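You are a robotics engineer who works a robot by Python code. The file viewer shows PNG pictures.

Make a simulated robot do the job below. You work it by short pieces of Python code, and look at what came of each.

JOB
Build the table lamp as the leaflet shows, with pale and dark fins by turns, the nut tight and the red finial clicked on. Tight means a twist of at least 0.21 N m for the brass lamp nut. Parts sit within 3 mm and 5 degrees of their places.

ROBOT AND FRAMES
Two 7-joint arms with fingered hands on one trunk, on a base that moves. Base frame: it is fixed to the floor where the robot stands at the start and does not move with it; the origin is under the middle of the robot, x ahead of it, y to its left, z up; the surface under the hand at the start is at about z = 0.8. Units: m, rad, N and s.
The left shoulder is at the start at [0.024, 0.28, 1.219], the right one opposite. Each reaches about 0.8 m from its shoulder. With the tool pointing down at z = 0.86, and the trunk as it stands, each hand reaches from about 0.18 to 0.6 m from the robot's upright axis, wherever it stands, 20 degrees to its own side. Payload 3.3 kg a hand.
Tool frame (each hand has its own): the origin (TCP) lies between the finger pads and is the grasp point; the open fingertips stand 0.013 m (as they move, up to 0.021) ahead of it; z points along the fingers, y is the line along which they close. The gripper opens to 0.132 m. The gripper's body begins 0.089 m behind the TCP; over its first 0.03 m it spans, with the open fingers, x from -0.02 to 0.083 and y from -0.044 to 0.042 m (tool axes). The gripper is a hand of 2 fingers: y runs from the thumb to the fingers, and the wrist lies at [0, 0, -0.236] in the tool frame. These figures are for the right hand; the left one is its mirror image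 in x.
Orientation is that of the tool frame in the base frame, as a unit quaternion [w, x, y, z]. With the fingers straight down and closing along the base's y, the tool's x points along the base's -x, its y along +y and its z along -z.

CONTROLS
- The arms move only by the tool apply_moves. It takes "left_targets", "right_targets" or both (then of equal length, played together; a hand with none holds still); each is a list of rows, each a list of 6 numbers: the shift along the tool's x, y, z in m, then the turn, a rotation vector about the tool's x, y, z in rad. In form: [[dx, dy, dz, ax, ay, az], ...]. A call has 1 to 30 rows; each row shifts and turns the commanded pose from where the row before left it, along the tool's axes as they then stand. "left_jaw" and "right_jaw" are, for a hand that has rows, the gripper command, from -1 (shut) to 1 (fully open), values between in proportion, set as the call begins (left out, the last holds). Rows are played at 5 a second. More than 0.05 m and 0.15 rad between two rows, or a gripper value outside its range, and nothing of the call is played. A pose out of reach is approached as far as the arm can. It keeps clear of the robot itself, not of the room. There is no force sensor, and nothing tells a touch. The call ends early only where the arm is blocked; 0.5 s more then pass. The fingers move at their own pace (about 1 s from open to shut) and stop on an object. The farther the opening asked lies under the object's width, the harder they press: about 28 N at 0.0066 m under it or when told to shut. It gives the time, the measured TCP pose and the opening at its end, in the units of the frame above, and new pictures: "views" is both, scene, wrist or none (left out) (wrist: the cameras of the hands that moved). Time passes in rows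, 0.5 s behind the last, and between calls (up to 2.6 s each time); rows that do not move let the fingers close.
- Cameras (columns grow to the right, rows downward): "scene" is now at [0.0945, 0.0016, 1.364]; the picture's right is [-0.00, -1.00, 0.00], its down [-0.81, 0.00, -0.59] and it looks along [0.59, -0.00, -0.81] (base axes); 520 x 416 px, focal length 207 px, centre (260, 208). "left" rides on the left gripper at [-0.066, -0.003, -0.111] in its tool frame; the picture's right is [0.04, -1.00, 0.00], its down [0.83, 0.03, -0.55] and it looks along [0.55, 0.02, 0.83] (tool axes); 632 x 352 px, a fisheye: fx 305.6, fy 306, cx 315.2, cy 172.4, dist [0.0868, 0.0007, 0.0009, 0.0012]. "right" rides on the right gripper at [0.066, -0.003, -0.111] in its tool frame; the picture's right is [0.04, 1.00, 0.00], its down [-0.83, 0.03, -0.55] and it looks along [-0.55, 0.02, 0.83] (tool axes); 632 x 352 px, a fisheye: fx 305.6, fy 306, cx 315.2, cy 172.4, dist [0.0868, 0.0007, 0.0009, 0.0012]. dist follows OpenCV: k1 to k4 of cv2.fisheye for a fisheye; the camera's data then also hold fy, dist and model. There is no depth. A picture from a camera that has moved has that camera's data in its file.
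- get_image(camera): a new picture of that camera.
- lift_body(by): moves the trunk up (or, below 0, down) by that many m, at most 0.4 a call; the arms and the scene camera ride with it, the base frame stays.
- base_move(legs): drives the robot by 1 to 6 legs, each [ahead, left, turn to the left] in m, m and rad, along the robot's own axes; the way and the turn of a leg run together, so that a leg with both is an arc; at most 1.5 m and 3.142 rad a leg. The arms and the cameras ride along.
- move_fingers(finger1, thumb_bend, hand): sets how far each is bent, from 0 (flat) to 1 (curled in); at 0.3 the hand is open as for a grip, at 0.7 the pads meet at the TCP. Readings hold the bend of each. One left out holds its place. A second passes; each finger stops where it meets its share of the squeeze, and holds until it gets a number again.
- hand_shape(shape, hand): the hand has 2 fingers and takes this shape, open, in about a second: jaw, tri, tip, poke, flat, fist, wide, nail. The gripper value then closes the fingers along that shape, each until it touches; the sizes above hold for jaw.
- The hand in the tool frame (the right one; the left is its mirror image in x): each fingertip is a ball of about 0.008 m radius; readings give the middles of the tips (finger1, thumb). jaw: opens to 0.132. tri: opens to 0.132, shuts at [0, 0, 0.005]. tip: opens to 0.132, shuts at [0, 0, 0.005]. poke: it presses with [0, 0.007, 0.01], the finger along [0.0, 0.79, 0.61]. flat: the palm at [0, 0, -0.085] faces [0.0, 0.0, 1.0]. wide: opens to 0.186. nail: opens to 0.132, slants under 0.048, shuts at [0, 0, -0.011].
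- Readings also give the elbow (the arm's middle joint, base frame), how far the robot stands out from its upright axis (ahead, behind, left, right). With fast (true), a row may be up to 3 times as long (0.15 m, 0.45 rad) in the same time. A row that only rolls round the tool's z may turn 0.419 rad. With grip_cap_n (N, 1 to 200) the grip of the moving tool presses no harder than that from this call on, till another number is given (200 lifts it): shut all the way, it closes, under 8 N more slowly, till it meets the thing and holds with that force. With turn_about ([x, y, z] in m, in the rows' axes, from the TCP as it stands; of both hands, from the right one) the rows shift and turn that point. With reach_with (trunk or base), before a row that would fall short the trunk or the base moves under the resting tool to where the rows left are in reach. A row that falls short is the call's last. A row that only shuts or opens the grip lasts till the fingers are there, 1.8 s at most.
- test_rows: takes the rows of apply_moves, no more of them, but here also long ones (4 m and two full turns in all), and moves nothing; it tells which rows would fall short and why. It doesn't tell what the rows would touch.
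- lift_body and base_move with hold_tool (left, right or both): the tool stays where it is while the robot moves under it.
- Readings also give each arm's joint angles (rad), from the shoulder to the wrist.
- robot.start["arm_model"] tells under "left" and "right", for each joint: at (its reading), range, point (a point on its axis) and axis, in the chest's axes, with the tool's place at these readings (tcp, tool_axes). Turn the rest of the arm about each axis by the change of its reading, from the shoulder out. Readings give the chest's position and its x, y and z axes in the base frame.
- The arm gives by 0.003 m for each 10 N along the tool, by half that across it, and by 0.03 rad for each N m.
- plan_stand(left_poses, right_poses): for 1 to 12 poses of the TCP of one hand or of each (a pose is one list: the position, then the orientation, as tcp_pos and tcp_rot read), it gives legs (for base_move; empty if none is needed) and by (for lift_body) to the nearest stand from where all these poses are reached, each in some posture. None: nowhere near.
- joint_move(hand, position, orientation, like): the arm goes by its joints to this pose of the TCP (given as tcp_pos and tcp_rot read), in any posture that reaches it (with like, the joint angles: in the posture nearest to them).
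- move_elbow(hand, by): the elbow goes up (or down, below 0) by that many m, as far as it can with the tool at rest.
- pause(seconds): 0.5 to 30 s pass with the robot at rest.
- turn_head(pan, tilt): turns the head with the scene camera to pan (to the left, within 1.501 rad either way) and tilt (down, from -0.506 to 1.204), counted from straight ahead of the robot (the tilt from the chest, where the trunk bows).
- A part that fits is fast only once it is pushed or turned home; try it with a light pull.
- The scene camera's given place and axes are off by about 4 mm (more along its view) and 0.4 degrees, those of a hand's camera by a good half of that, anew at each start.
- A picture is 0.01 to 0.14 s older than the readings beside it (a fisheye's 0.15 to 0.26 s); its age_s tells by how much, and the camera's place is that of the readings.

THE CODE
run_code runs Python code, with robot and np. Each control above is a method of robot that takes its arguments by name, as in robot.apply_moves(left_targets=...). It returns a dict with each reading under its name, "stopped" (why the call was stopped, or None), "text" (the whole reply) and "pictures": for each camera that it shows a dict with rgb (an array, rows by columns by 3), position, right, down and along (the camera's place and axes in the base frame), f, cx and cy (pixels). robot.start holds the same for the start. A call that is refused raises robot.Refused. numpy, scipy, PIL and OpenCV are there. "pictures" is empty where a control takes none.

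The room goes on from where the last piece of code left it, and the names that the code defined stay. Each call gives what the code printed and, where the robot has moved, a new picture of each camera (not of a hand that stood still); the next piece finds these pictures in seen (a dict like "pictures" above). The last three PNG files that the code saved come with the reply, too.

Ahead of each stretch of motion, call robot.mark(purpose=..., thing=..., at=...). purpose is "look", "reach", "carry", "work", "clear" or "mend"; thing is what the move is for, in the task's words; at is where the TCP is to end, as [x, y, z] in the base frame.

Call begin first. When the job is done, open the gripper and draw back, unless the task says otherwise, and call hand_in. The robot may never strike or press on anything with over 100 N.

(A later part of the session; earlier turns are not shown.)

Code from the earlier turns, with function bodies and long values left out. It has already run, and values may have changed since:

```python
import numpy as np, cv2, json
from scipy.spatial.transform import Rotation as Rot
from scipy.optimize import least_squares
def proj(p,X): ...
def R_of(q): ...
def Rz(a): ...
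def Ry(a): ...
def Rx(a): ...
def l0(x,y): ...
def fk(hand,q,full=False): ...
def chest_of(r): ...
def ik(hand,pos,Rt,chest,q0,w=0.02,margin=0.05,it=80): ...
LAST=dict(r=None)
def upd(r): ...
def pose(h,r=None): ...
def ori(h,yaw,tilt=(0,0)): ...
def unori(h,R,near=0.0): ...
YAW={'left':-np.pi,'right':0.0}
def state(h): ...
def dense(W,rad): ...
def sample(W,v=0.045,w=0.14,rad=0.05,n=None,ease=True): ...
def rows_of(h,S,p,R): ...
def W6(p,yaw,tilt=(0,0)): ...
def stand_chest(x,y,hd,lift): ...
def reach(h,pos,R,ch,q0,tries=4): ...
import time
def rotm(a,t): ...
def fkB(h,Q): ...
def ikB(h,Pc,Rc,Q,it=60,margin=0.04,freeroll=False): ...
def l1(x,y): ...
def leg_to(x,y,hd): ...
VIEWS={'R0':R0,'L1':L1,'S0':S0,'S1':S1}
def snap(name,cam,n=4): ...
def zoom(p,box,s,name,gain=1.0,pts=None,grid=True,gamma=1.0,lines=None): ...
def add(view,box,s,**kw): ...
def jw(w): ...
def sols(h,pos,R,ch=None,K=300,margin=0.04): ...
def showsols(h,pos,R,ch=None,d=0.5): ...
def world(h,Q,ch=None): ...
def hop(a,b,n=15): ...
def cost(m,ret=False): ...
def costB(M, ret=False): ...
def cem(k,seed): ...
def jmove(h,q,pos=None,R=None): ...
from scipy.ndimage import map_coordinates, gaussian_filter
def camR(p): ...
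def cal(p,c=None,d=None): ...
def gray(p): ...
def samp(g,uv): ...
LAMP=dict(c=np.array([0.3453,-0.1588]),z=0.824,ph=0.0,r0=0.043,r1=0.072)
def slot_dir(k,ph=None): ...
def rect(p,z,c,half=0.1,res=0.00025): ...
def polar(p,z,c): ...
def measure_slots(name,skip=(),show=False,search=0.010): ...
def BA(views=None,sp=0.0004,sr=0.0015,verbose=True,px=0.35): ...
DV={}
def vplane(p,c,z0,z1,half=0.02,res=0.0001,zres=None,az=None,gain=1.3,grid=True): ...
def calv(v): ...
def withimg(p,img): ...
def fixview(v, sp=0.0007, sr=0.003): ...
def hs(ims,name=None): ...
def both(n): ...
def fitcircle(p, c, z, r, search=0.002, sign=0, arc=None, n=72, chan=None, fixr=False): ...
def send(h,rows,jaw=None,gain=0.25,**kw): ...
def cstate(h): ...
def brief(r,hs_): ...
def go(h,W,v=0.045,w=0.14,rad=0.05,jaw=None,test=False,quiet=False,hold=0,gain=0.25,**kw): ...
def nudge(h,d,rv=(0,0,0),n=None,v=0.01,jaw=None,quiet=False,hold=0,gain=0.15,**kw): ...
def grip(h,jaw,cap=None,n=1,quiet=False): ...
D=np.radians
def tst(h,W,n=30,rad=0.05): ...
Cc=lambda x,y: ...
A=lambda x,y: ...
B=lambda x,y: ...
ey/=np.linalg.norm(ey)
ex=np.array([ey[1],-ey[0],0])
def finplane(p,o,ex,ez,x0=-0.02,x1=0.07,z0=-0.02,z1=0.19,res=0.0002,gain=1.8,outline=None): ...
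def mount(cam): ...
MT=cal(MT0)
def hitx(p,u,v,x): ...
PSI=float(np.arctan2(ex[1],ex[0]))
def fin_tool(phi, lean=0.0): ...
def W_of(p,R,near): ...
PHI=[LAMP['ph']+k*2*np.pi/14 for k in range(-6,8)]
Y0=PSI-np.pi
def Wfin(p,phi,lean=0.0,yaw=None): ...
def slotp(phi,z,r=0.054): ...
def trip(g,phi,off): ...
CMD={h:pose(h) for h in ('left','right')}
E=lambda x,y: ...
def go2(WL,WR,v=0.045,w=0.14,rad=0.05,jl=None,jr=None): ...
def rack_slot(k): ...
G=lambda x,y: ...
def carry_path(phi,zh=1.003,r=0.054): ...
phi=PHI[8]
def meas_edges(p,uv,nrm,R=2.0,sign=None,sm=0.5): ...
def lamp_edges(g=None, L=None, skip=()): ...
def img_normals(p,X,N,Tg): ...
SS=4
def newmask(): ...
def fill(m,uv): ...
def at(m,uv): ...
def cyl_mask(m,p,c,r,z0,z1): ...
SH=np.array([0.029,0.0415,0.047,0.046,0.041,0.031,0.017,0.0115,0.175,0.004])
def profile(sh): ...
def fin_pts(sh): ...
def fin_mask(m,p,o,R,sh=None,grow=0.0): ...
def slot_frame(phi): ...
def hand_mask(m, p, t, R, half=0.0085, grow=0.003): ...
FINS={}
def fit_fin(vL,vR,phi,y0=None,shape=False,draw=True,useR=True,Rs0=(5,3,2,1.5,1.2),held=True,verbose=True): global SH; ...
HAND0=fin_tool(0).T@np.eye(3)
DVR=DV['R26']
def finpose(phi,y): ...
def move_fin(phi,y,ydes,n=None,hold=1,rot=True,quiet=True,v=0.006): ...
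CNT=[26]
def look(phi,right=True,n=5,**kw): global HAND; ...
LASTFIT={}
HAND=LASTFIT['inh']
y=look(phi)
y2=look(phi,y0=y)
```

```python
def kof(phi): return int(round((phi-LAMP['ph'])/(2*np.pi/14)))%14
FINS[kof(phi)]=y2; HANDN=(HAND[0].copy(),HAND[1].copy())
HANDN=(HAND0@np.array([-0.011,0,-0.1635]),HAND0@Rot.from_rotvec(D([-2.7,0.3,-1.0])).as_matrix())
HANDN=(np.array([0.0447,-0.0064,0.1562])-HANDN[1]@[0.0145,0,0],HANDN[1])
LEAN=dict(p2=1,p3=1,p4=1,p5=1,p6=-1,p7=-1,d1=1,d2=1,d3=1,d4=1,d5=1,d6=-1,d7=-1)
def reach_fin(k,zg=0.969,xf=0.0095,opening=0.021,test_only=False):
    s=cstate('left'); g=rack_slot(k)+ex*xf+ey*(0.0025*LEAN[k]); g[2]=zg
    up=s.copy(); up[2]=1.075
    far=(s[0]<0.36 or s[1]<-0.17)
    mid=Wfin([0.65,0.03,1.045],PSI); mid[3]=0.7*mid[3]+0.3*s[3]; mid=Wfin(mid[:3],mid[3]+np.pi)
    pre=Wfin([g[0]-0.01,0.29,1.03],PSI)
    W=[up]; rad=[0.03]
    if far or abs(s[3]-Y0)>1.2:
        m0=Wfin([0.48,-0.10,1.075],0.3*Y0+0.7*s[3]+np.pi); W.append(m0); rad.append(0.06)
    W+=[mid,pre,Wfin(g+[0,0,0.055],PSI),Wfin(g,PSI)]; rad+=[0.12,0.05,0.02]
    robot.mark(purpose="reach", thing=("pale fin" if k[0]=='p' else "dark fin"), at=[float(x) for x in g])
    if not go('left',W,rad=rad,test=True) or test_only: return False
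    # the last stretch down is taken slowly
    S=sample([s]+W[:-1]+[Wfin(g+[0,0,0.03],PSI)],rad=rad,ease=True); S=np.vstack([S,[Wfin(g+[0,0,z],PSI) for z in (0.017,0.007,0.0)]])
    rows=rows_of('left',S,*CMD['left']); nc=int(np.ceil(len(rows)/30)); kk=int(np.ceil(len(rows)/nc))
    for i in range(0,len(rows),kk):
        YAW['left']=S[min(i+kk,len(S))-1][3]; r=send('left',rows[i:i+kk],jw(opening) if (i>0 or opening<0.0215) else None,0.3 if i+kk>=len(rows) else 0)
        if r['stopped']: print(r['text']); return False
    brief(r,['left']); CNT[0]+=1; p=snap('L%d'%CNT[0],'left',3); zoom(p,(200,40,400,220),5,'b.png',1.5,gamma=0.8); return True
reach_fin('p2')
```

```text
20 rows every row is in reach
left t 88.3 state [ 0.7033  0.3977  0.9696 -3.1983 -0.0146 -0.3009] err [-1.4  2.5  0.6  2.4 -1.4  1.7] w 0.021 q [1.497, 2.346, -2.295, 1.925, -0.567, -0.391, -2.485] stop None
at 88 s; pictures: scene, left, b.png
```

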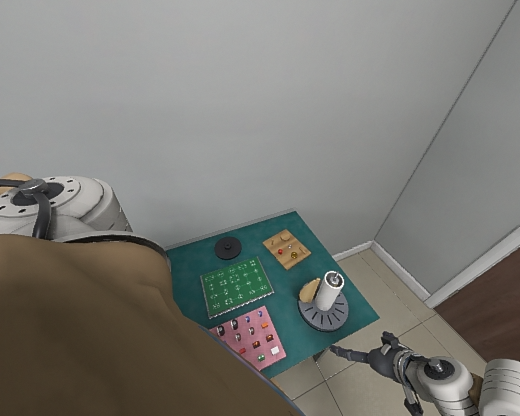

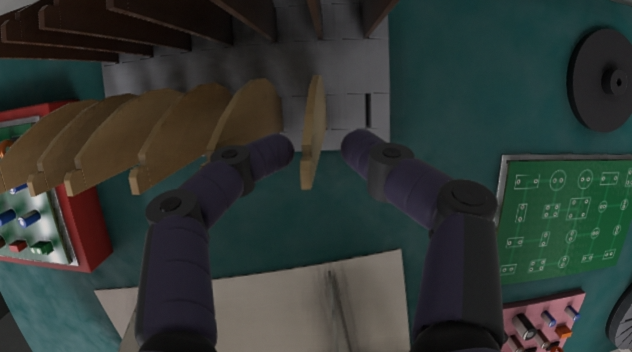

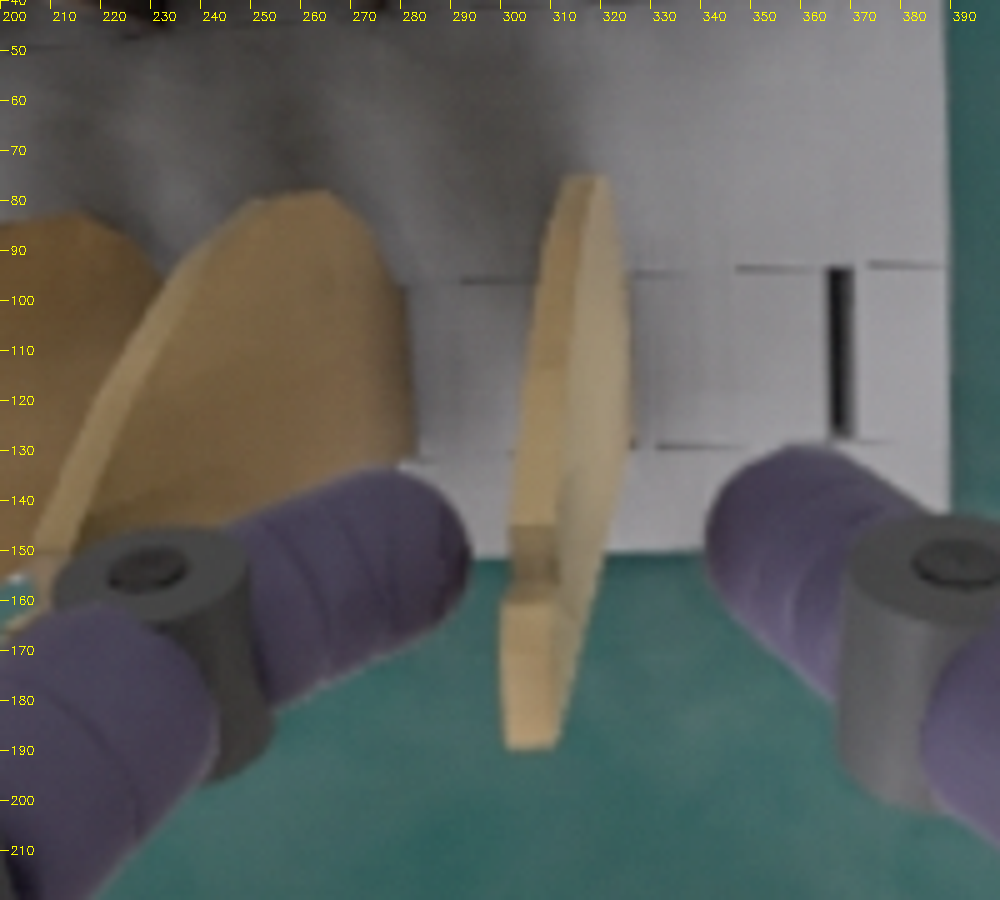

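```python
PITCH=D(-0.6)
def tool_for(phi,y,hand=None):
    hand=hand or HAND; o,Rf=finpose(phi,np.array(y,float)); Rt=Rf@hand[1].T; return W_of(o-Rt@hand[0],Rt,phi-np.pi)
def carry_path(phi,h=0.009):
    s=cstate('left'); up=s.copy(); up[2]=1.04
    out=up.copy(); out[1]=0.28; out[0]=s[0]-0.005-(s[1]-out[1])*0.058
    e=tool_for(phi,[0,0,h,0,PITCH,0]); er=np.r_[np.cos(phi),np.sin(phi),0,0,0,0]
    mid=Wfin([0.65,0.03,1.045],PSI+0.3*(phi-PSI))
    if D(-50)<phi<D(115):
        e2=e.copy(); e2[2]=1.035; pre=e2+er*0.075; pre[2]=1.045
        W=[up,out,mid]; rad=[0.02,0.06,0.12]
        if phi>D(45): W.append(Wfin([0.47,-0.03,1.045],PSI+0.75*(phi-PSI))); rad.append(0.05)
        return W+[pre,e2],rad+[0.03,0.012],e
    top=e.copy(); top[2]=1.225; m2=Wfin([0.50,-0.11,1.225],PSI+0.7*(phi-PSI)); e2=e.copy(); e2[2]=1.035
    return [up,out,mid,m2,top],[0.02,0.06,0.12,0.05,0.015],e
def play(h,S,jaw=None,hold=0,gain=0.3):
    rows=rows_of(h,S,*CMD[h])+[[0.0]*6]*hold; nc=int(np.ceil(len(rows)/30)); kk=int(np.ceil(len(rows)/nc))
    for i in range(0,len(rows),kk):
        YAW[h]=S[min(i+kk,len(S))-1][3]; r=send(h,rows[i:i+kk],jaw,gain if i+kk>=len(rows) else 0)
        if r['stopped']: print(r['text']); return False
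    brief(r,[h]); return True
def carry_fin(phi,name,cap=15):
    global HAND
    HAND=HANDN; W,rad,e=carry_path(phi)
    if not go('left',W+[e,e-[0,0,0.024,0,0,0]],rad=rad+[0.001],test=True): return None
    grip('left',-1,cap,quiet=True); CNT[0]+=1; snap('L%d'%CNT[0],'left',2)
    robot.mark(purpose="carry", thing=name, at=[float(x) for x in e[:3]-[0,0,0.023]])
    dz=np.array([0,0,1.0,0,0,0])
    S=sample([cstate('left')]+W+[e+dz*0.02],rad=rad); S=np.vstack([S,e+dz*0.008,e])
    if not play('left',S,hold=1): return None
    y=look(phi); HAND=LASTFIT['inh']; return y
phi=PHI[10]; y=carry_fin(phi,'pale fin')
```

```text
24 rows every row is in reach
left t 96.6 state [ 0.3261 -0.1104  0.9966 -1.1771  0.2742  0.1648] err [-1.2 -0.9 -0.2  0.8 -0.4  3. ] w 0.0005 q [1.517, 0.038, -2.115, 0.976, -1.178, 0.55, 1.1] stop None
foot rad,tan,up mm [-0.02 -2.8  11.21] +- [0.1  0.1  0.14]  lean,pitch,yaw deg [-1.05 -0.92 -0.14] +- [0.15 0.11 0.15]
   n/med [(81, 0.17), (80, 0.12), (280, 0.26), (87, 0.16)] in hand foot [ 45.3 -10.6 155.1] rot [-3.44  0.1  -1.28]
at 97 s; pictures: scene, left, a.png
```

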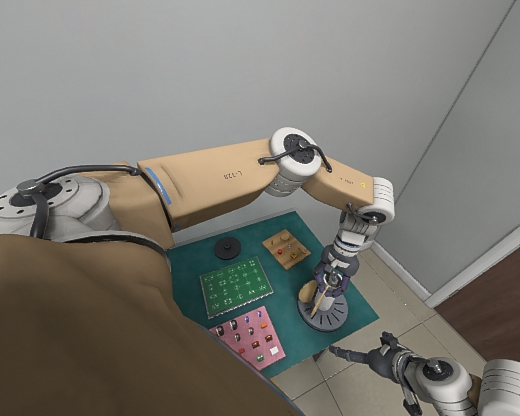

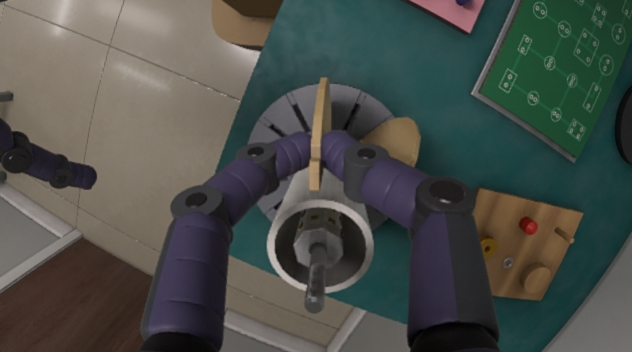

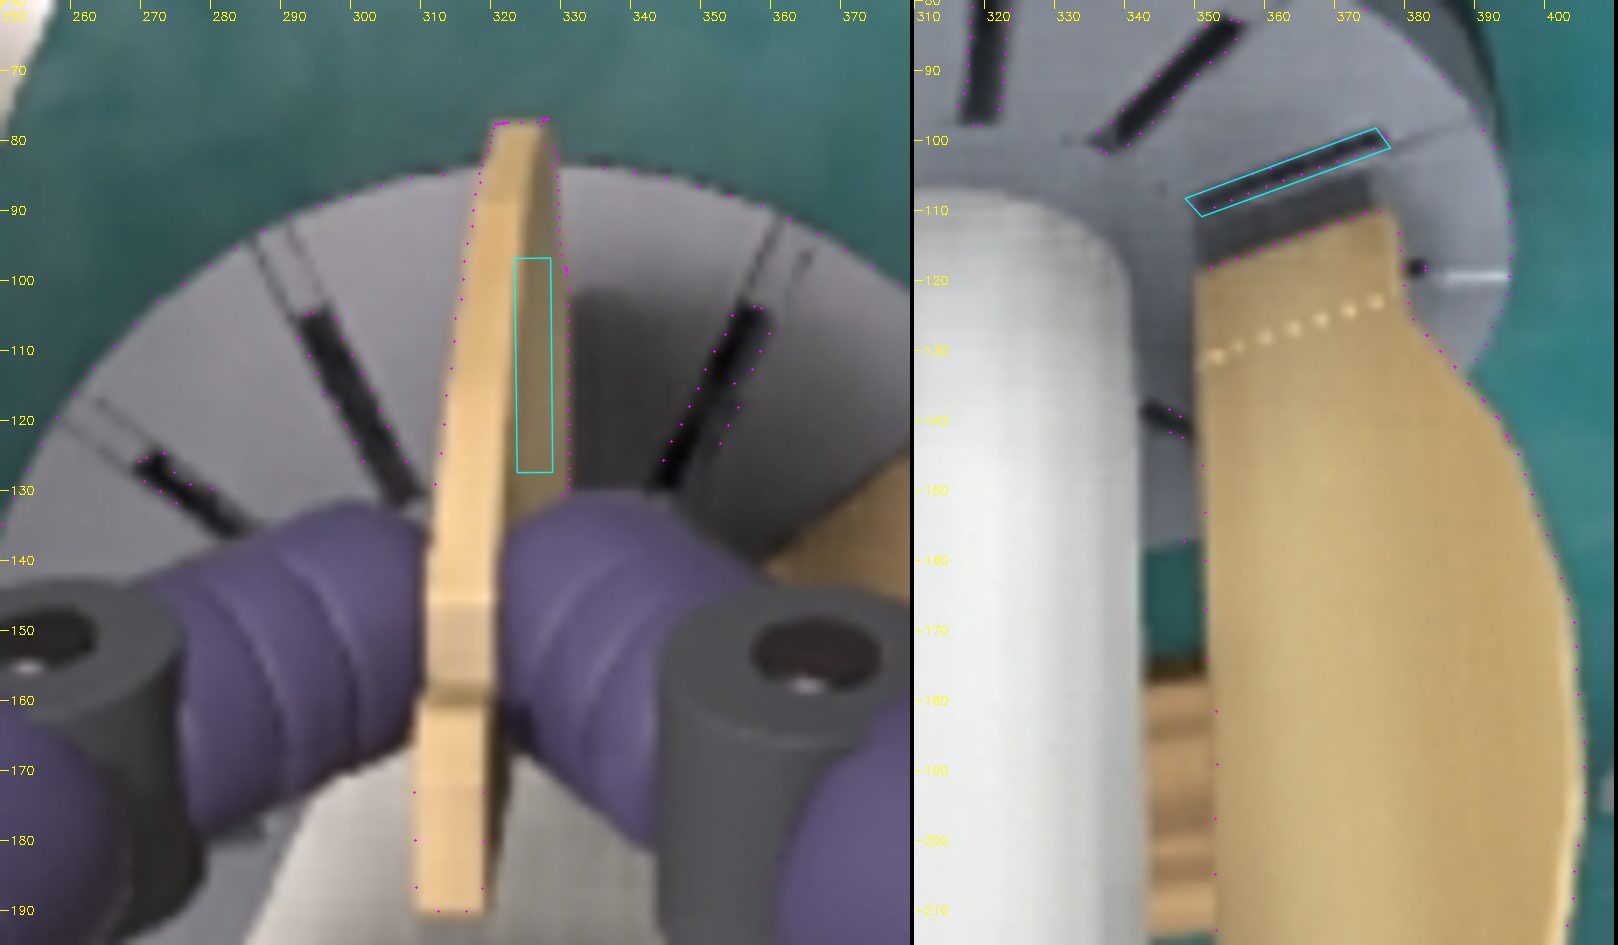

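```python
def insert(phi,y,right=True,name='pale fin',seat=-0.0152,release=0.02,cmp=False):
    global HAND
    def lk():
        global HAND
        y=look(phi,right); HAND=LASTFIT['inh']
        if cmp and right: print('   left only:',np.round(fit_fin(LASTFIT['vL'],None,phi,draw=False,verbose=False)[0]*[1e3,1e3,1e3,57.3,57.3,57.3],2))
        return y
    big=abs(y[3])>D(0.6) or abs(y[5])>D(0.6) or abs(y[4]-PITCH)>D(0.8)
    move_fin(phi,y,[0,0,0.003,0,PITCH,0],rot=big); y=lk()
    for i in range(3):
        if abs(y[1])<0.0006 and abs(y[0])<0.0012: break
        move_fin(phi,y,[0,0,min(y[2],0.003)-0.0006 if y[2]>0.0016 else 0.0016,0,PITCH,0],rot=False); y=lk()
    else:
        if abs(y[1])>0.0008 or abs(y[0])>0.0015: print('not lined up'); return y,False
    move_fin(phi,y,[0,0,-0.003,0,0,0],rot=False,v=0.003,hold=0); y=lk()
    if y[2]>-0.0015 or abs(y[1])>0.0012: print('did not enter'); return y,False
    return seat_fin(phi,y,right,name,seat,release)
def seat_fin(phi,y,right=True,name='pale fin',seat=-0.0152,release=0.02):
    global HAND
    yd=np.r_[y[0]*0.5,y[1]*0.5,seat,y[3:]]
    if abs(y[3])>D(0.4): yd[3]=0
    move_fin(phi,y,yd,v=0.004,hold=0,quiet=False); y=look(phi,right); HAND=LASTFIT['inh']
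    if y[2]>seat+0.003: print('not seated'); return y,False
    robot.mark(purpose="clear", thing=name, at=[float(x) for x in np.r_[pose('left')[0][:2],1.075]])
    grip('left',jw(release),quiet=True); y=look(phi,right,y0=y); FINS[kof(phi)]=y; return y,True
y,ok=insert(phi,y,cmp=True); print(ok)
```

```text
foot rad,tan,up mm [ 1.81 -0.56  2.02] +- [0.11 0.12 0.19]  lean,pitch,yaw deg [-0.32 -0.55 -0.24] +- [0.28 0.15 0.16]
   n/med [(78, 0.23), (82, 0.12), (252, 0.28), (90, 0.19)] in hand foot [ 45.3 -10.6 154.4] rot [-3.45  0.25 -1.37]
   left only: [ 1.51 -0.98  1.81  1.69 -0.49  2.47]
foot rad,tan,up mm [0.04 0.55 1.8 ] +- [0.13 0.11 0.2 ]  lean,pitch,yaw deg [-0.72 -0.22  1.16] +- [0.31 0.19 0.25]
   n/med [(90, 0.17), (57, 0.2), (250, 0.24), (89, 0.17)] in hand foot [ 45.4 -10.7 156.3] rot [-2.28  0.08  0.22]
   left only: [-9.63 -4.45 17.97  2.64  2.97  8.28]
foot rad,tan,up mm [-1.58  2.29  0.39] +- [0.18 0.29 0.25]  lean,pitch,yaw deg [ 1.89 -0.77 -3.98] +- [0.2  0.16 0.38]
   n/med [(97, 0.23), (58, 0.2), (251, 0.28), (83, 0.19)] in hand foot [ 45.7  -9.1 156. ] rot [-1.78 -2.46 -4.97]
   left only: [ -3.63   5.3  -18.26   2.71   1.58  -6.64]
did not enter
False
at 99 s; pictures: scene, left, a.png
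```

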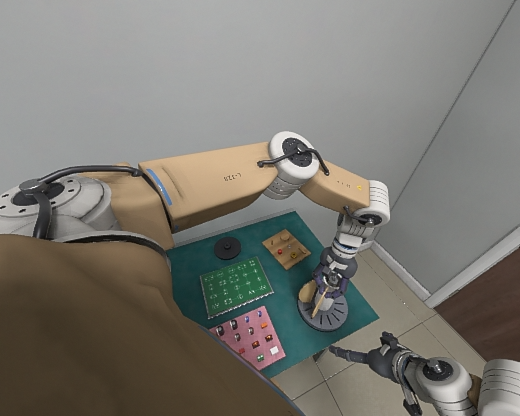

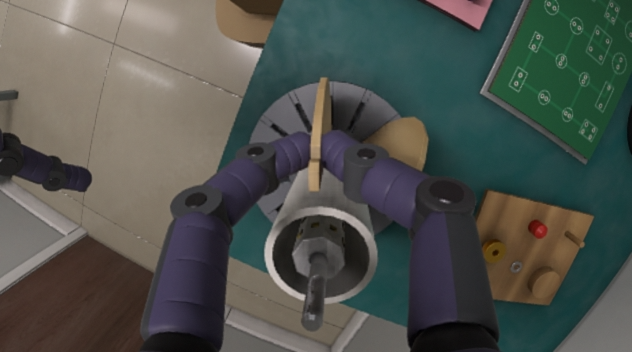

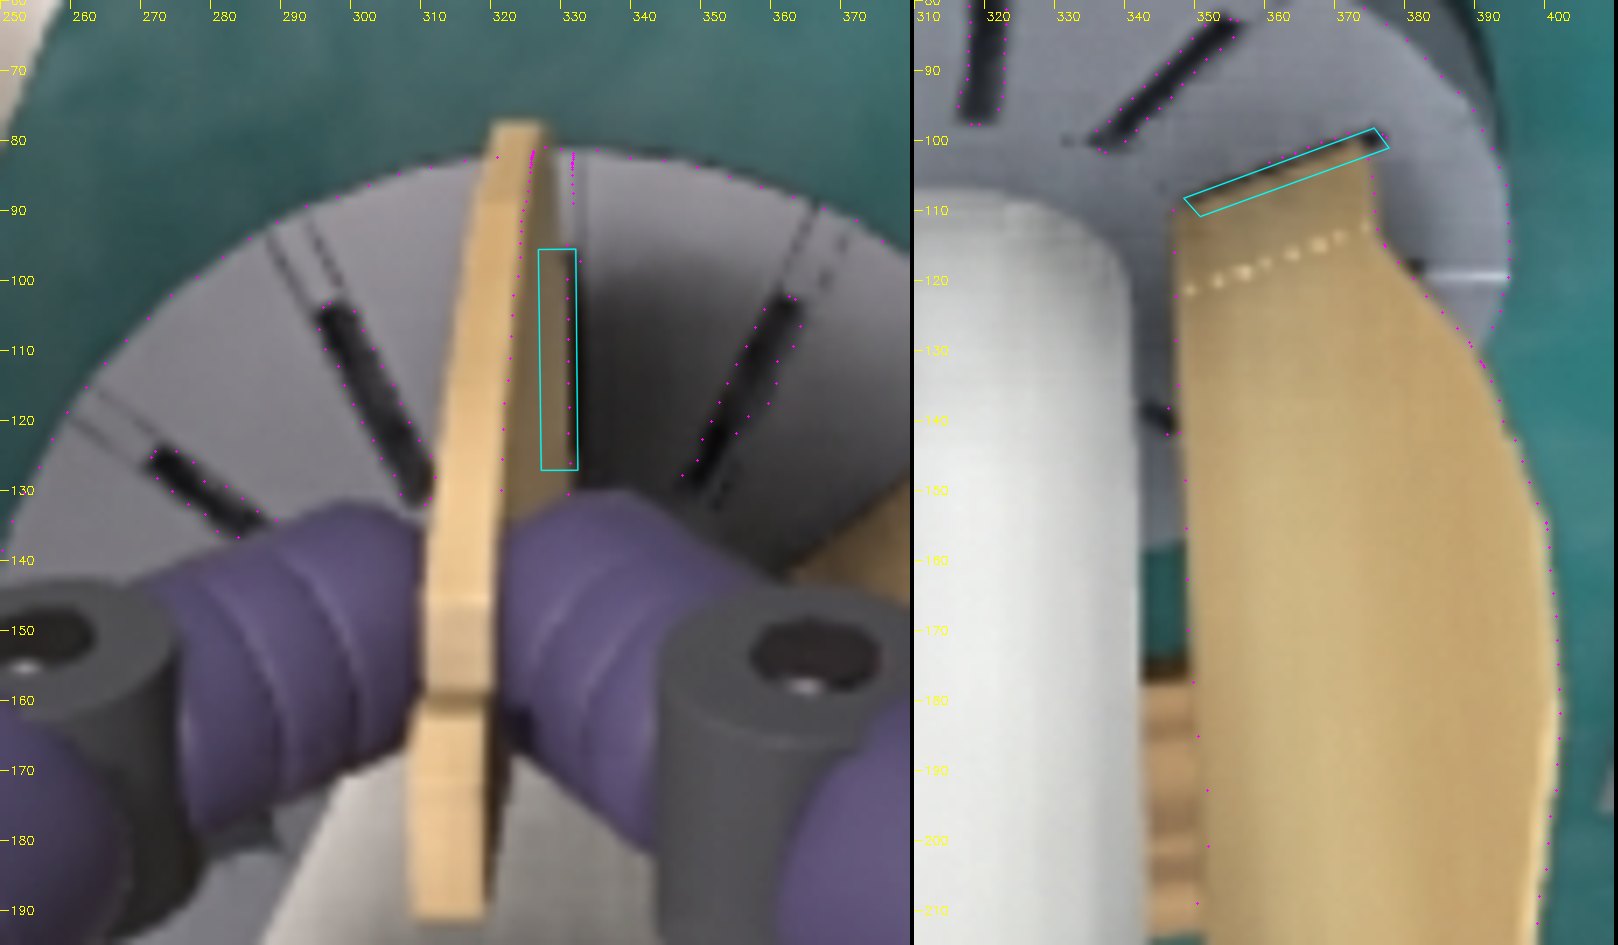

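```python
PIN=np.array([0.011,0,0.158])
def inh_of(h0,z):
    Rz_=Rot.from_rotvec(z[3:6]).as_matrix(); R=h0[1]@Rz_
    return h0[0]+h0[1]@(PIN+z[:3])-R@PIN,R
def tool_of(pl):
    Rt=camR(pl)@camR(MT).T; return pl['position']-Rt@MT['position'],Rt
def y_of(phi,fo,Rf):
    o,Rs=slot_frame(phi); return np.r_[Rs.T@(fo+Rf@[0.014,0,0]-o)-[0.015,0,0],Rot.from_matrix(Rs.T@Rf).as_rotvec()]
def fin_edges_meas(p,uv,n,R):
    d,s=meas_edges(p,uv,n,R)
    f=p['_f']; val=lambda q:np.stack([map_coordinates(c,[q[:,1]-0.5,q[:,0]-0.5],order=3,prefilter=False,mode='nearest') for c in f],-1)
    a=val(uv+n*(d[:,None]-1.3)); b=val(uv+n*(d[:,None]+1.3)); ch=lambda c:(c[:,0]-c[:,2])/(c.sum(1)+20)
    return d,s,ch(a),ch(b)
def fit_inhand(p,h0,sig,Rs0,z0=None):
    # the fin in the left camera alone, in the tool frame
    pm=dict(MT); pm['rgb']=p['rgb']; meas_edges(p,np.array([[10.,10]]),np.array([[1.,0]])); pm['_f']=p['_f']
    Xf,Nf,Tf,tag=fin_pts(SH); z=np.zeros(6) if z0 is None else np.array(z0,float)
    for Rr in Rs0:
        M=left_obs(pm,*inh_of(h0,z),Xf,Nf,Tf,tag,Rr)
        def f(z):
            fo,Rf=inh_of(h0,z); return np.r_[z/sig,np.sum((proj(pm,fo+Xf[M[0]]@Rf.T)-M[1])*M[2],1)*M[3]/0.3]
        o=least_squares(f,z,x_scale=1e-3,loss='cauchy',f_scale=1.5 if Rr<2 else 4); z=o.x
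    return z,float(np.sum(M[3]*np.exp(-0.5*o.fun[6:]**2/1.5)))-0.5*np.sum(o.fun[:6]**2)
def left_obs(p,fo,Rf,Xf,Nf,Tf,tag,Rr,zmin=None):
    own=newmask(); fin_mask(own,p,fo,Rf); Xw=fo+Xf@Rf.T
    uv,n=img_normals(p,Xw,Nf@Rf.T,Tf@Rf.T); ins,outs=at(own,uv-n*0.8),at(own,uv+n*0.8); n=np.where((outs&~ins)[:,None],-n,n)
    sil=at(own,uv-n*0.8)&~at(own,uv+n*0.45)&~at(own,uv+n*1.5)
    top=(tag[:,0]==11)&(tag[:,1]==1)&(uv[:,1]>169)
    vis=((uv[:,1]<129)&sil&(tag[:,0]!=12))|(tag[:,0]==112)|top|((tag[:,0]==7)&(tag[:,1]==1))
    d,s,ca,cb=fin_edges_meas(p,uv,n,Rr); ok=vis&(s>1.2)&(ca>0.02)&(cb<ca-0.02)
    if zmin is not None: ok&=Xw[:,2]>zmin
    # thin out points that crowd in the picture
    w=np.clip(s/5,0.3,1); idx=np.where(ok)[0]
    if len(idx): w[idx]/=np.sqrt((np.linalg.norm(uv[idx,None]-uv[None,idx],axis=-1)<1.0).sum(1))
    return ok,uv[ok]+n[ok]*d[ok,None],n[ok],w[ok]
def fit_fin(vL,vR,phi,first=False,free=False,draw=True,verbose=True,h0=None,y0=None):
    h0=h0 or HAND; views=[vL]+([vR] if vR else []); o,Rs=slot_frame(phi); k0=kof(phi)
    sig=np.array([0.002,0.002,0.0015,0.03,0.025,0.02]) if first else np.array([0.001,0.003,0.001,0.03,0.015,0.01]) if (free or y0 is not None) else np.array([0.0004,0.001,0.0005,0.01,0.01,0.006])
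    starts=[[0,a,0,b,0,0] for a in (-0.002,0,0.002) for b in (-0.02,0,0.02)] if first else [[0,a,0,-a/0.16,0,0] for a in (0,-0.003,0.003,-0.006,0.006)] if (free or y0 is not None) else [[0]*6]
    z=max((fit_inhand(VIEWS[vL],h0,sig,(3.5,2.5,1.5,1.2) if len(starts)>1 else (2.2,1.5,1.2),s) for s in starts),key=lambda r:r[1])[0]
    x=np.r_[z,np.zeros(6),DVR]; XL,NL,TL=lamp_edges(); Xf,Nf,Tf,tag=fin_pts(SH)
    cams=lambda x:[cal(VIEWS[v],None,x[6+6*i:12+6*i]) for i,v in enumerate(views)]
    for v in views: meas_edges(VIEWS[v],np.array([[10.,10]]),np.array([[1.,0]]))
    def finw(x,pl):
        t,Rt=tool_of(pl); a,b=inh_of(h0,x[:6]); return t+Rt@a,Rt@b,t,Rt
    for it,Rr in enumerate((4,2.5,2.5,1.5,1.2)):
        cs=cams(x); fo,Rf,t,Rt=finw(x,cs[0]); Xw=fo+Xf@Rf.T; obs=[]
        for i,p in enumerate(cs):
            own=newmask(); fin_mask(own,p,fo,Rf); hm=newmask(); hand_mask(hm,p,t,Rt,grow=0.001 if i==0 else 0.004,half=0.0085 if not(free or y0 is not None) else 0.017)
            if i==1: hand_mask(hm,p,*VIEWS[vR]['tcp'],half=0.074)
            tube=newmask(); cyl_mask(tube,p,LAMP['c'],0.030,0.825,0.987)
            occ=own|hm|tube; front=hm.copy(); cp_=p['position']; dist=np.linalg.norm((fo+Rf@[0.02,0,0]-cp_)[:2])
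            if i==1 and np.linalg.norm(LAMP['c']-cp_[:2])<dist: front|=tube
            for k,yk in FINS.items():
                if k==k0: continue
                pk=LAMP['ph']+k*2*np.pi/14; m2=newmask()
                for ln in (-0.04,0,0.04): fin_mask(m2,p,*finpose(pk,np.r_[0,0,-0.014,ln,-0.007,0]),grow=0.002)
                occ|=m2
                if i==1 and np.linalg.norm((finpose(pk,yk)[0]+slot_dir(k)*0.02-cp_)[:2])<dist: front|=m2
            occ=cv2.dilate(occ,np.ones((4*SS,4*SS),np.uint8))
            uv,n=img_normals(p,XL,NL,np.cross(NL,[0,0,1])); d,s=meas_edges(p,uv,n,min(Rr,3),sign=1)
            ok=(s>3)&~at(occ,uv)&~np.isin(TL,list(FINS)+[k0]); ML=(XL[ok],uv[ok]+n[ok]*d[ok,None],n[ok])
            if i==0: MF=left_obs(p,fo,Rf,Xf,Nf,Tf,tag,1.3,LAMP['z']+0.0003)
            else:
                uv,n=img_normals(p,Xw,Nf@Rf.T,Tf@Rf.T); ins,outs=at(own,uv-n*0.8),at(own,uv+n*0.8); n=np.where((outs&~ins)[:,None],-n,n)
                sil=at(own,uv-n*0.8)&~at(own,uv+n*0.45)&~at(own,uv+n*1.5); d,s,ca,cb=fin_edges_meas(p,uv,n,Rr)
                ok=sil&~at(front,uv)&~at(front,uv+2*n)&(s>1.5)&(Xw[:,2]>LAMP['z']+0.0005)&(ca>0.015)&(np.abs(cb-ca)>0.02)&(it>=2)
                MF=(ok,uv[ok]+n[ok]*d[ok,None],n[ok],np.clip(s[ok]/6,0.3,1))
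            obs.append((ML,MF))
        def f(x,det=False):
            cs=cams(x); fo,Rf,_,_=finw(x,cs[0]); Xw=fo+Xf@Rf.T
            res=[x[:6]/sig,x[6:9]/0.001,x[9:12]/0.004,(x[12:15]-DVR[:3])/0.0012,(x[15:18]-DVR[3:])/0.003]; parts=[]
            for p,(ML,MF) in zip(cs,obs):
                parts+=[np.sum((proj(p,ML[0])-ML[1])*ML[2],1) if len(ML[0]) else np.zeros(0),np.sum((proj(p,Xw[MF[0]])-MF[1])*MF[2],1)*MF[3] if MF[0].any() else np.zeros(0)]
            return parts if det else np.concatenate(res+[q/0.3 for q in parts])
        oo=least_squares(f,x,x_scale=1e-3,loss='soft_l1' if Rr>2 else 'cauchy',f_scale=1.5); x=oo.x
    for i,v in enumerate(views): DV[v]=x[6+6*i:12+6*i]
    cs=cams(x); fo,Rf,tt,Rt=finw(x,cs[0]); y=y_of(phi,fo,Rf); inh=inh_of(h0,x[:6])
    if verbose:
        print(vL,'foot rad,tan,up',np.round(y[:3]*1e3,2),'lean,pitch,yaw',np.round(np.degrees(y[3:]),2),'|',[(len(q),round(float(np.median(np.abs(q))),2) if len(q) else 0) for q in f(x,True)],'| hand',np.round((inh[0]+inh[1]@[0.014,0,0])*1e3,1),np.round(np.degrees(Rot.from_matrix(HAND0.T@inh[1]).as_rotvec()),1))
    if draw:
        ims=[]; Pf=profile(SH); Q=np.vstack([a+(b-a)*np.linspace(0,1,4,endpoint=False)[:,None] for a,b in zip(Pf,np.roll(Pf,-1,0))]+[Pf[:1]])
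        for i,(p,(ML,MF)) in enumerate(zip(cs,obs)):
            U=[proj(p,fo+np.c_[Q[:,0],np.full(len(Q),sg*SH[9]/2),Q[:,1]]@Rf.T) for sg in (1,-1)]
            sl=proj(p,o+np.array([[0,.0025,0],[.03,.0025,0],[.03,-.0025,0],[0,-.0025,0],[0,.0025,0]])@Rs.T)
            if i==0: box=(260,60,390,195)
            else: u=int(sl[:,0].mean()); v=int(sl[:,1].mean()); box=(u-40,v-25,u+40,v+110)
            ims.append(zoom(p,box,6,None,GAIN,gamma=GAM,pts=np.vstack([ML[1],MF[1]]),lines=([sl]+(U if draw==2 else []))))
        hs(ims,'a.png')
    return y,inh,tt
GAIN=1.3; GAM=1.0
print(CNT,[v for v in VIEWS][-10:]); DVR=DV['R30']
t0=time.time(); h=HANDN
for n in range(CNT[0]-3,CNT[0]+1):
    f_=(n==CNT[0]-3)
    fit_fin('L%d'%n,None,phi,first=f_,h0=h,draw=False)
    y,h,_=fit_fin('L%d'%n,'R%d'%n,phi,first=f_,h0=h,draw=2); print('    reading',W_of(*VIEWS['L%d'%n]['tcp'],phi-np.pi),np.round(DV['L%d'%n]*1e3,1))
HAND=h; print(time.time()-t0,cstate('left'))
```

```text
[36] ['L31', 'L32', 'L33', 'R33', 'L34', 'R34', 'L35', 'R35', 'L36', 'R36']
L33 foot rad,tan,up [ 0.17 -2.81  9.67] lean,pitch,yaw [-0.96 -1.15 -0.04] | [(77, 0.17), (70, 0.08)] | hand [ 46.  -10.6 156.1] [-3.5 -0.1 -1.2]
L33 foot rad,tan,up [-0.04 -2.78 11.05] lean,pitch,yaw [-1.02 -0.84 -0.11] | [(77, 0.16), (75, 0.1), (257, 0.26), (84, 0.17)] | hand [ 45.8 -10.6 154.9] [-3.4  0.1 -1.2]
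    reading [ 0.3261 -0.1104  0.9966 -1.1771  0.2742  0.1648] [-0.6 -0.7 -1.1  0.1  2.4 -1.2]
L34 foot rad,tan,up [ 1.74 -0.74  1.87] lean,pitch,yaw [ 0.1  -0.76 -0.22] | [(71, 0.21), (72, 0.06)] | hand [ 45.9 -10.6 154.7] [-3.4  0.2 -1.2]
L34 foot rad,tan,up [ 1.75 -0.62  2.08] lean,pitch,yaw [-0.5  -0.53 -0.29] | [(69, 0.22), (73, 0.06), (250, 0.27), (83, 0.17)] | hand [ 45.9 -10.6 154.6] [-3.4  0.2 -1.3]
    reading [ 0.3261 -0.1078  0.988  -1.1816  0.2634  0.1764] [-3.  -1.7 -0.3  0.6 11.6  2.4]
L35 foot rad,tan,up [-0.29  0.34  2.34] lean,pitch,yaw [ 0.12 -0.63 -0.36] | [(72, 0.16), (62, 0.09)] | hand [ 45.6 -10.6 154.6] [-3.4  0.1 -1.3]
L35 foot rad,tan,up [0.06 0.39 1.68] lean,pitch,yaw [-0.3  -0.51 -0.29] | [(73, 0.2), (62, 0.1), (250, 0.25), (85, 0.21)] | hand [ 45.5 -10.7 155.1] [-3.5 -0.  -1.2]
    reading [ 0.3271 -0.1104  0.9892 -1.1844  0.2649  0.1777] [-1.8 -2.   0.5 -2.   7.8  2.4]
L36 foot rad,tan,up [-1.43  0.83  1.5 ] lean,pitch,yaw [ 0.27 -0.71 -0.33] | [(79, 0.21), (59, 0.08)] | hand [ 45.7 -10.5 154.9] [-3.5 -0.  -1.4]
L36 foot rad,tan,up [-1.4   0.75  1.85] lean,pitch,yaw [-0.   -0.47 -0.26] | [(79, 0.2), (63, 0.09), (249, 0.26), (84, 0.25)] | hand [ 45.7 -10.6 154.8] [-3.5 -0.  -1.3]
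    reading [ 0.3268 -0.1118  0.9873 -1.1816  0.2618  0.1775] [-1.6 -1.  -2.5 -3.   2.9  2.5]
10.964118480682373 [ 0.3273 -0.1106  0.9836 -1.1806  0.2624  0.1789]
at 99 s; pictures: a.png
```

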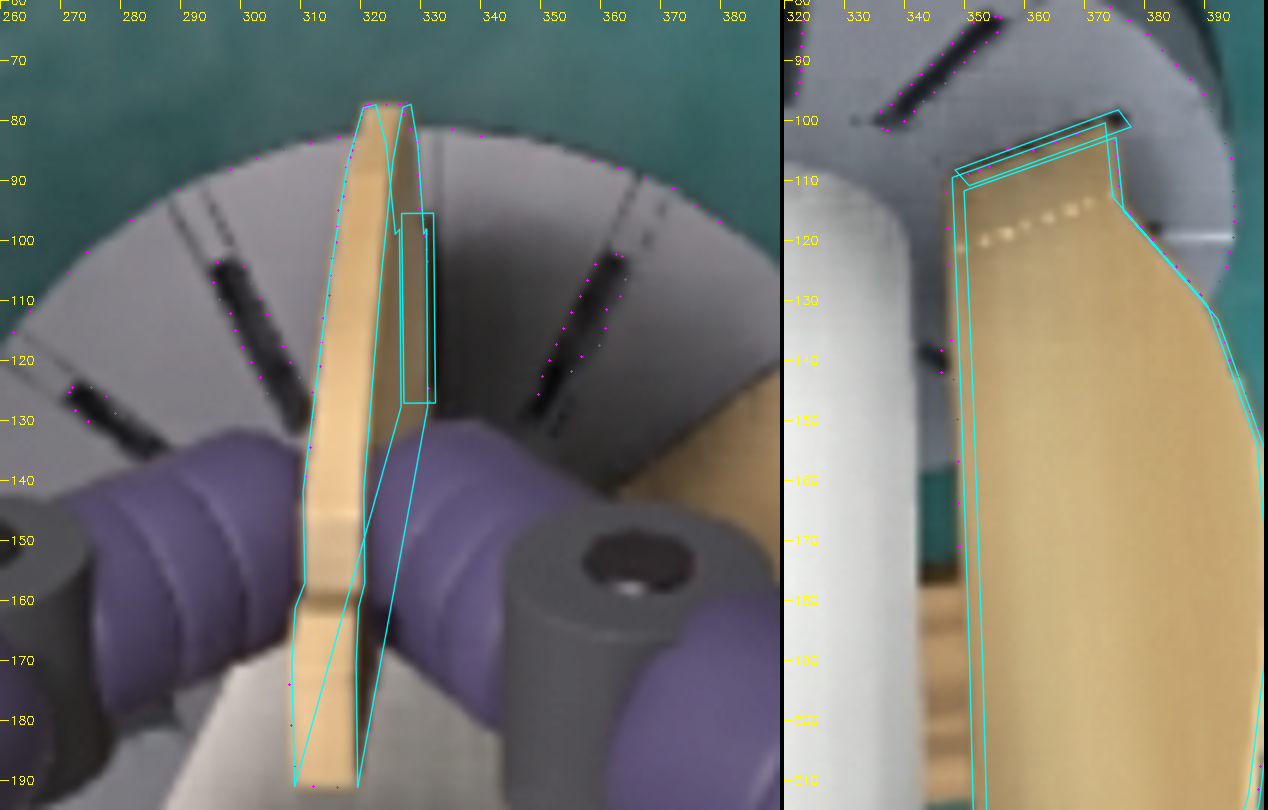

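```python
SH[8]+=0.0; UP0=0.0014; RAD0=0.0003; TAN0=0.0001
def look(phi,right=True,n=5,**kw):
    global HAND
    CNT[0]+=1; vL='L%d'%CNT[0]; vR='R%d'%CNT[0] if right else None
    snap(vL,'left',n)
    if vR: snap(vR,'right',3)
    y,inh,tt=fit_fin(vL,vR,phi,**kw); LASTFIT.update(y=y,inh=inh,vL=vL,vR=vR); HAND=inh; return y
robot.mark(purpose="mend", thing="pale fin", at=[float(x) for x in pose('left')[0]+[0,0,0.003]])
nudge('left',[0,0,0.003],quiet=True,gain=0)
o,Rs=slot_frame(phi); nudge('left',Rs@[0.0013,-0.0006,0.003],hold=1,gain=0.1)
y=look(phi)
```

```text
left t 99.8 state [ 0.3264 -0.1089  0.9882 -1.1816  0.2618  0.1775] err [-1.   0.2 -1.4 -0.8 -1.1 -1.1] w 0.0013 q [1.496, 0.061, -2.101, 0.993, -1.155, 0.518, 1.098] stop None
L37 foot rad,tan,up [-1.46  0.77  1.97] lean,pitch,yaw [-0.18  0.12 -0.17] | [(73, 0.18), (64, 0.13), (249, 0.27), (82, 0.17)] | hand [ 46.6  -9.5 154.4] [-3.1  0.4 -1.3]
at 100 s; pictures: scene, a.png
```

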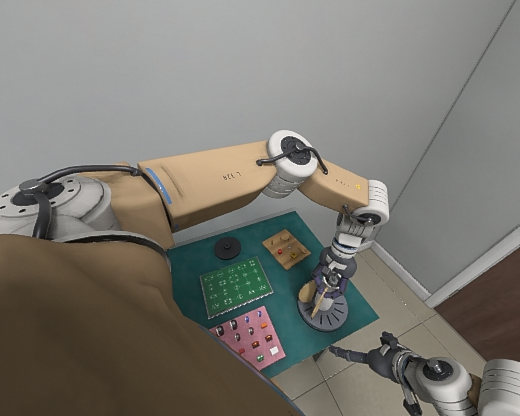

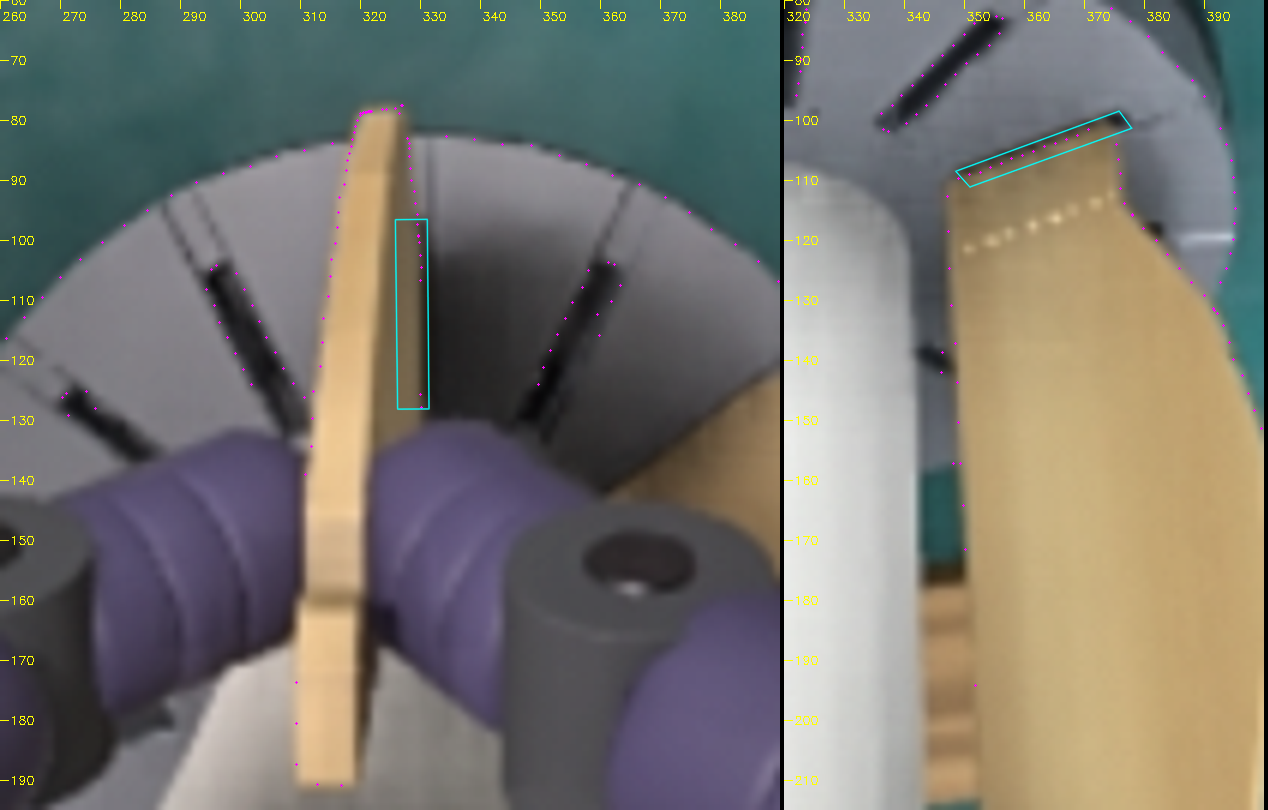

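```python
hs([zoom(VIEWS[v],(340,90,392,140),9,None,1.25,grid=False) for v in ('R33','R34','R35','R37')],'a.png');
hs([zoom(VIEWS[v],(340,120,392,170),9,None,1.25,grid=False) for v in ('R26','R27','R28','R29')],'b.png');
hs([zoom(VIEWS[v],(305,85,350,135),9,None,1.8,grid=False,gamma=0.8) for v in ('L33','L34','L35','L37')],'c.png');
print(LAST['r']['text'])
```

```text
time_s: 99.8
left_tcp_pos: [0.3264, -0.1089, 0.9882]
left_tcp_rot: [-0.059, 0.82, -0.55, -0.146]
left_gripper_width: 0.0013
left_shape: jaw
left_bend: [0.71, 0.69]
left_fingertips: [[0.0006, 0.0065, 0.0053], [0.0, -0.0083, 0.0039]]
left_joint angles: [1.496, 0.061, -2.101, 0.993, -1.155, 0.518, 1.098]
left_elbow: [0.4336, 0.0042, 1.371]
right_tcp_pos: [0.1929, -0.1236, 0.9574]
right_tcp_rot: [0.255, 0.119, 0.959, -0.03]
right_gripper_width: 0.1319
right_shape: jaw
right_bend: [0.3, 0.3]
right_fingertips: [[0.0004, 0.0739, 0.0052], [0.0, -0.0747, 0.0042]]
right_joint angles: [1.414, 0.103, -2.201, 1.653, -0.431, -0.415, 0.319]
right_elbow: [-0.1113, -0.1432, 1.3463]
left joints allow a turn about the tool's z of: [4.363, -2.094]
trunk travel left (down, up): [-0.688, 0.073]
robot x, y, heading: [0.0858, 0.2265, -1.297]
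stands out: [0.515, 0.311, 0.35, 0.35]
chest position: [0.0886, 0.2215, 1.4073]
chest axes: [[0.2651, -0.9642, -0.0052], [0.9642, 0.2651, -0.0003], [0.0016, -0.005, 1.0]]
head pan, tilt: [0.848, 0.752]
at 100 s; pictures: a.png, b.png, c.png
```

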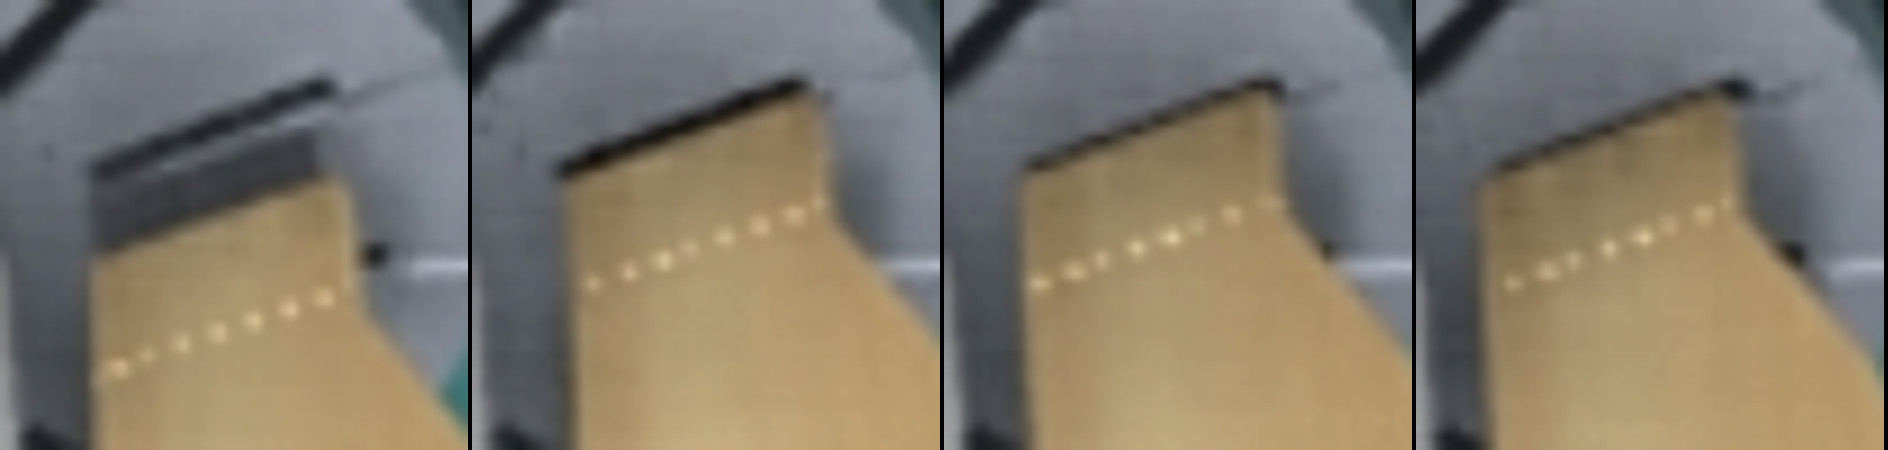

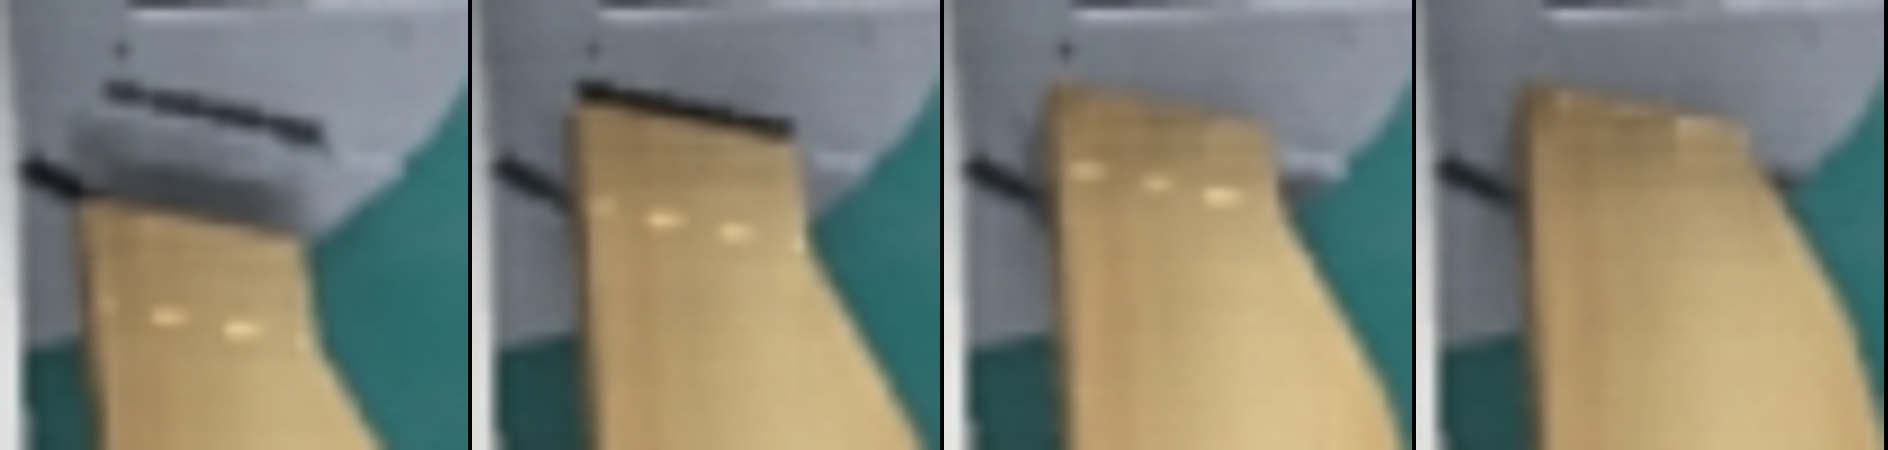

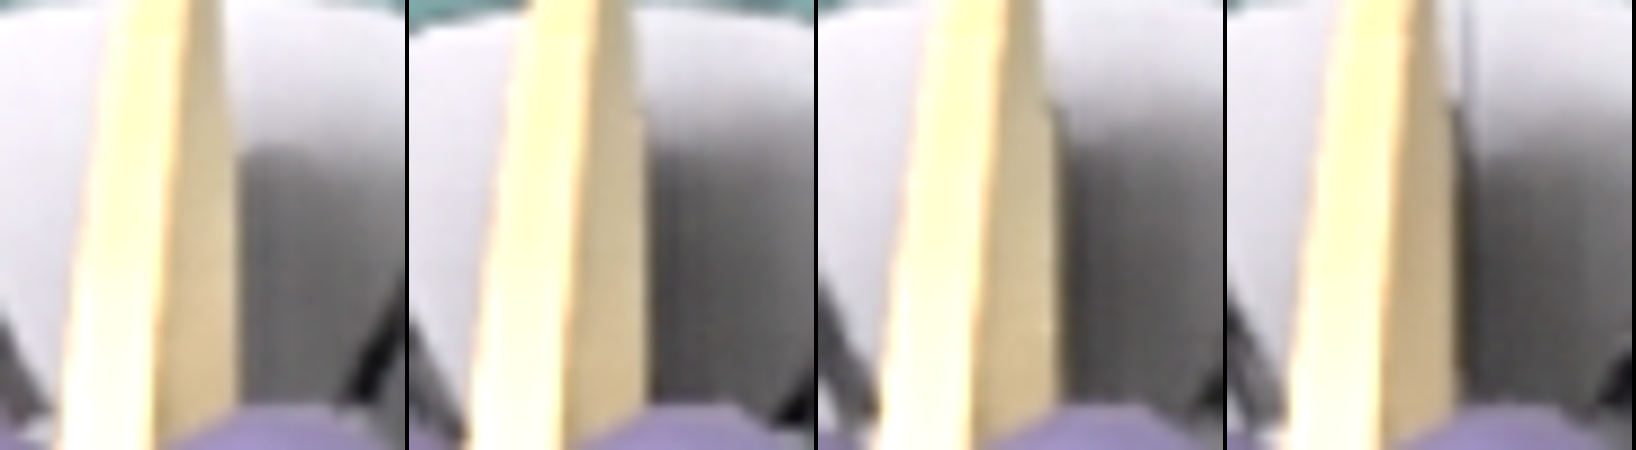

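```python
nudge('left',[0,0,0.003],hold=1,gain=0.1)
y=look(phi)
```

```text
left t 100.3 state [ 0.3272 -0.1074  0.991  -1.1816  0.2618  0.1775] err [-0.1  1.7 -1.5 -0.7 -1.  -1. ] w 0.0013 q [1.501, 0.068, -2.096, 1.004, -1.159, 0.515, 1.1] stop None
L38 foot rad,tan,up [ 0.37 -1.5   2.31] lean,pitch,yaw [-0.16 -0.43 -0.16] | [(75, 0.19), (74, 0.13), (252, 0.25), (88, 0.16)] | hand [ 45.8 -11.2 154.2] [-3.7  0.1 -1.3]
at 100 s; pictures: scene, a.png
```

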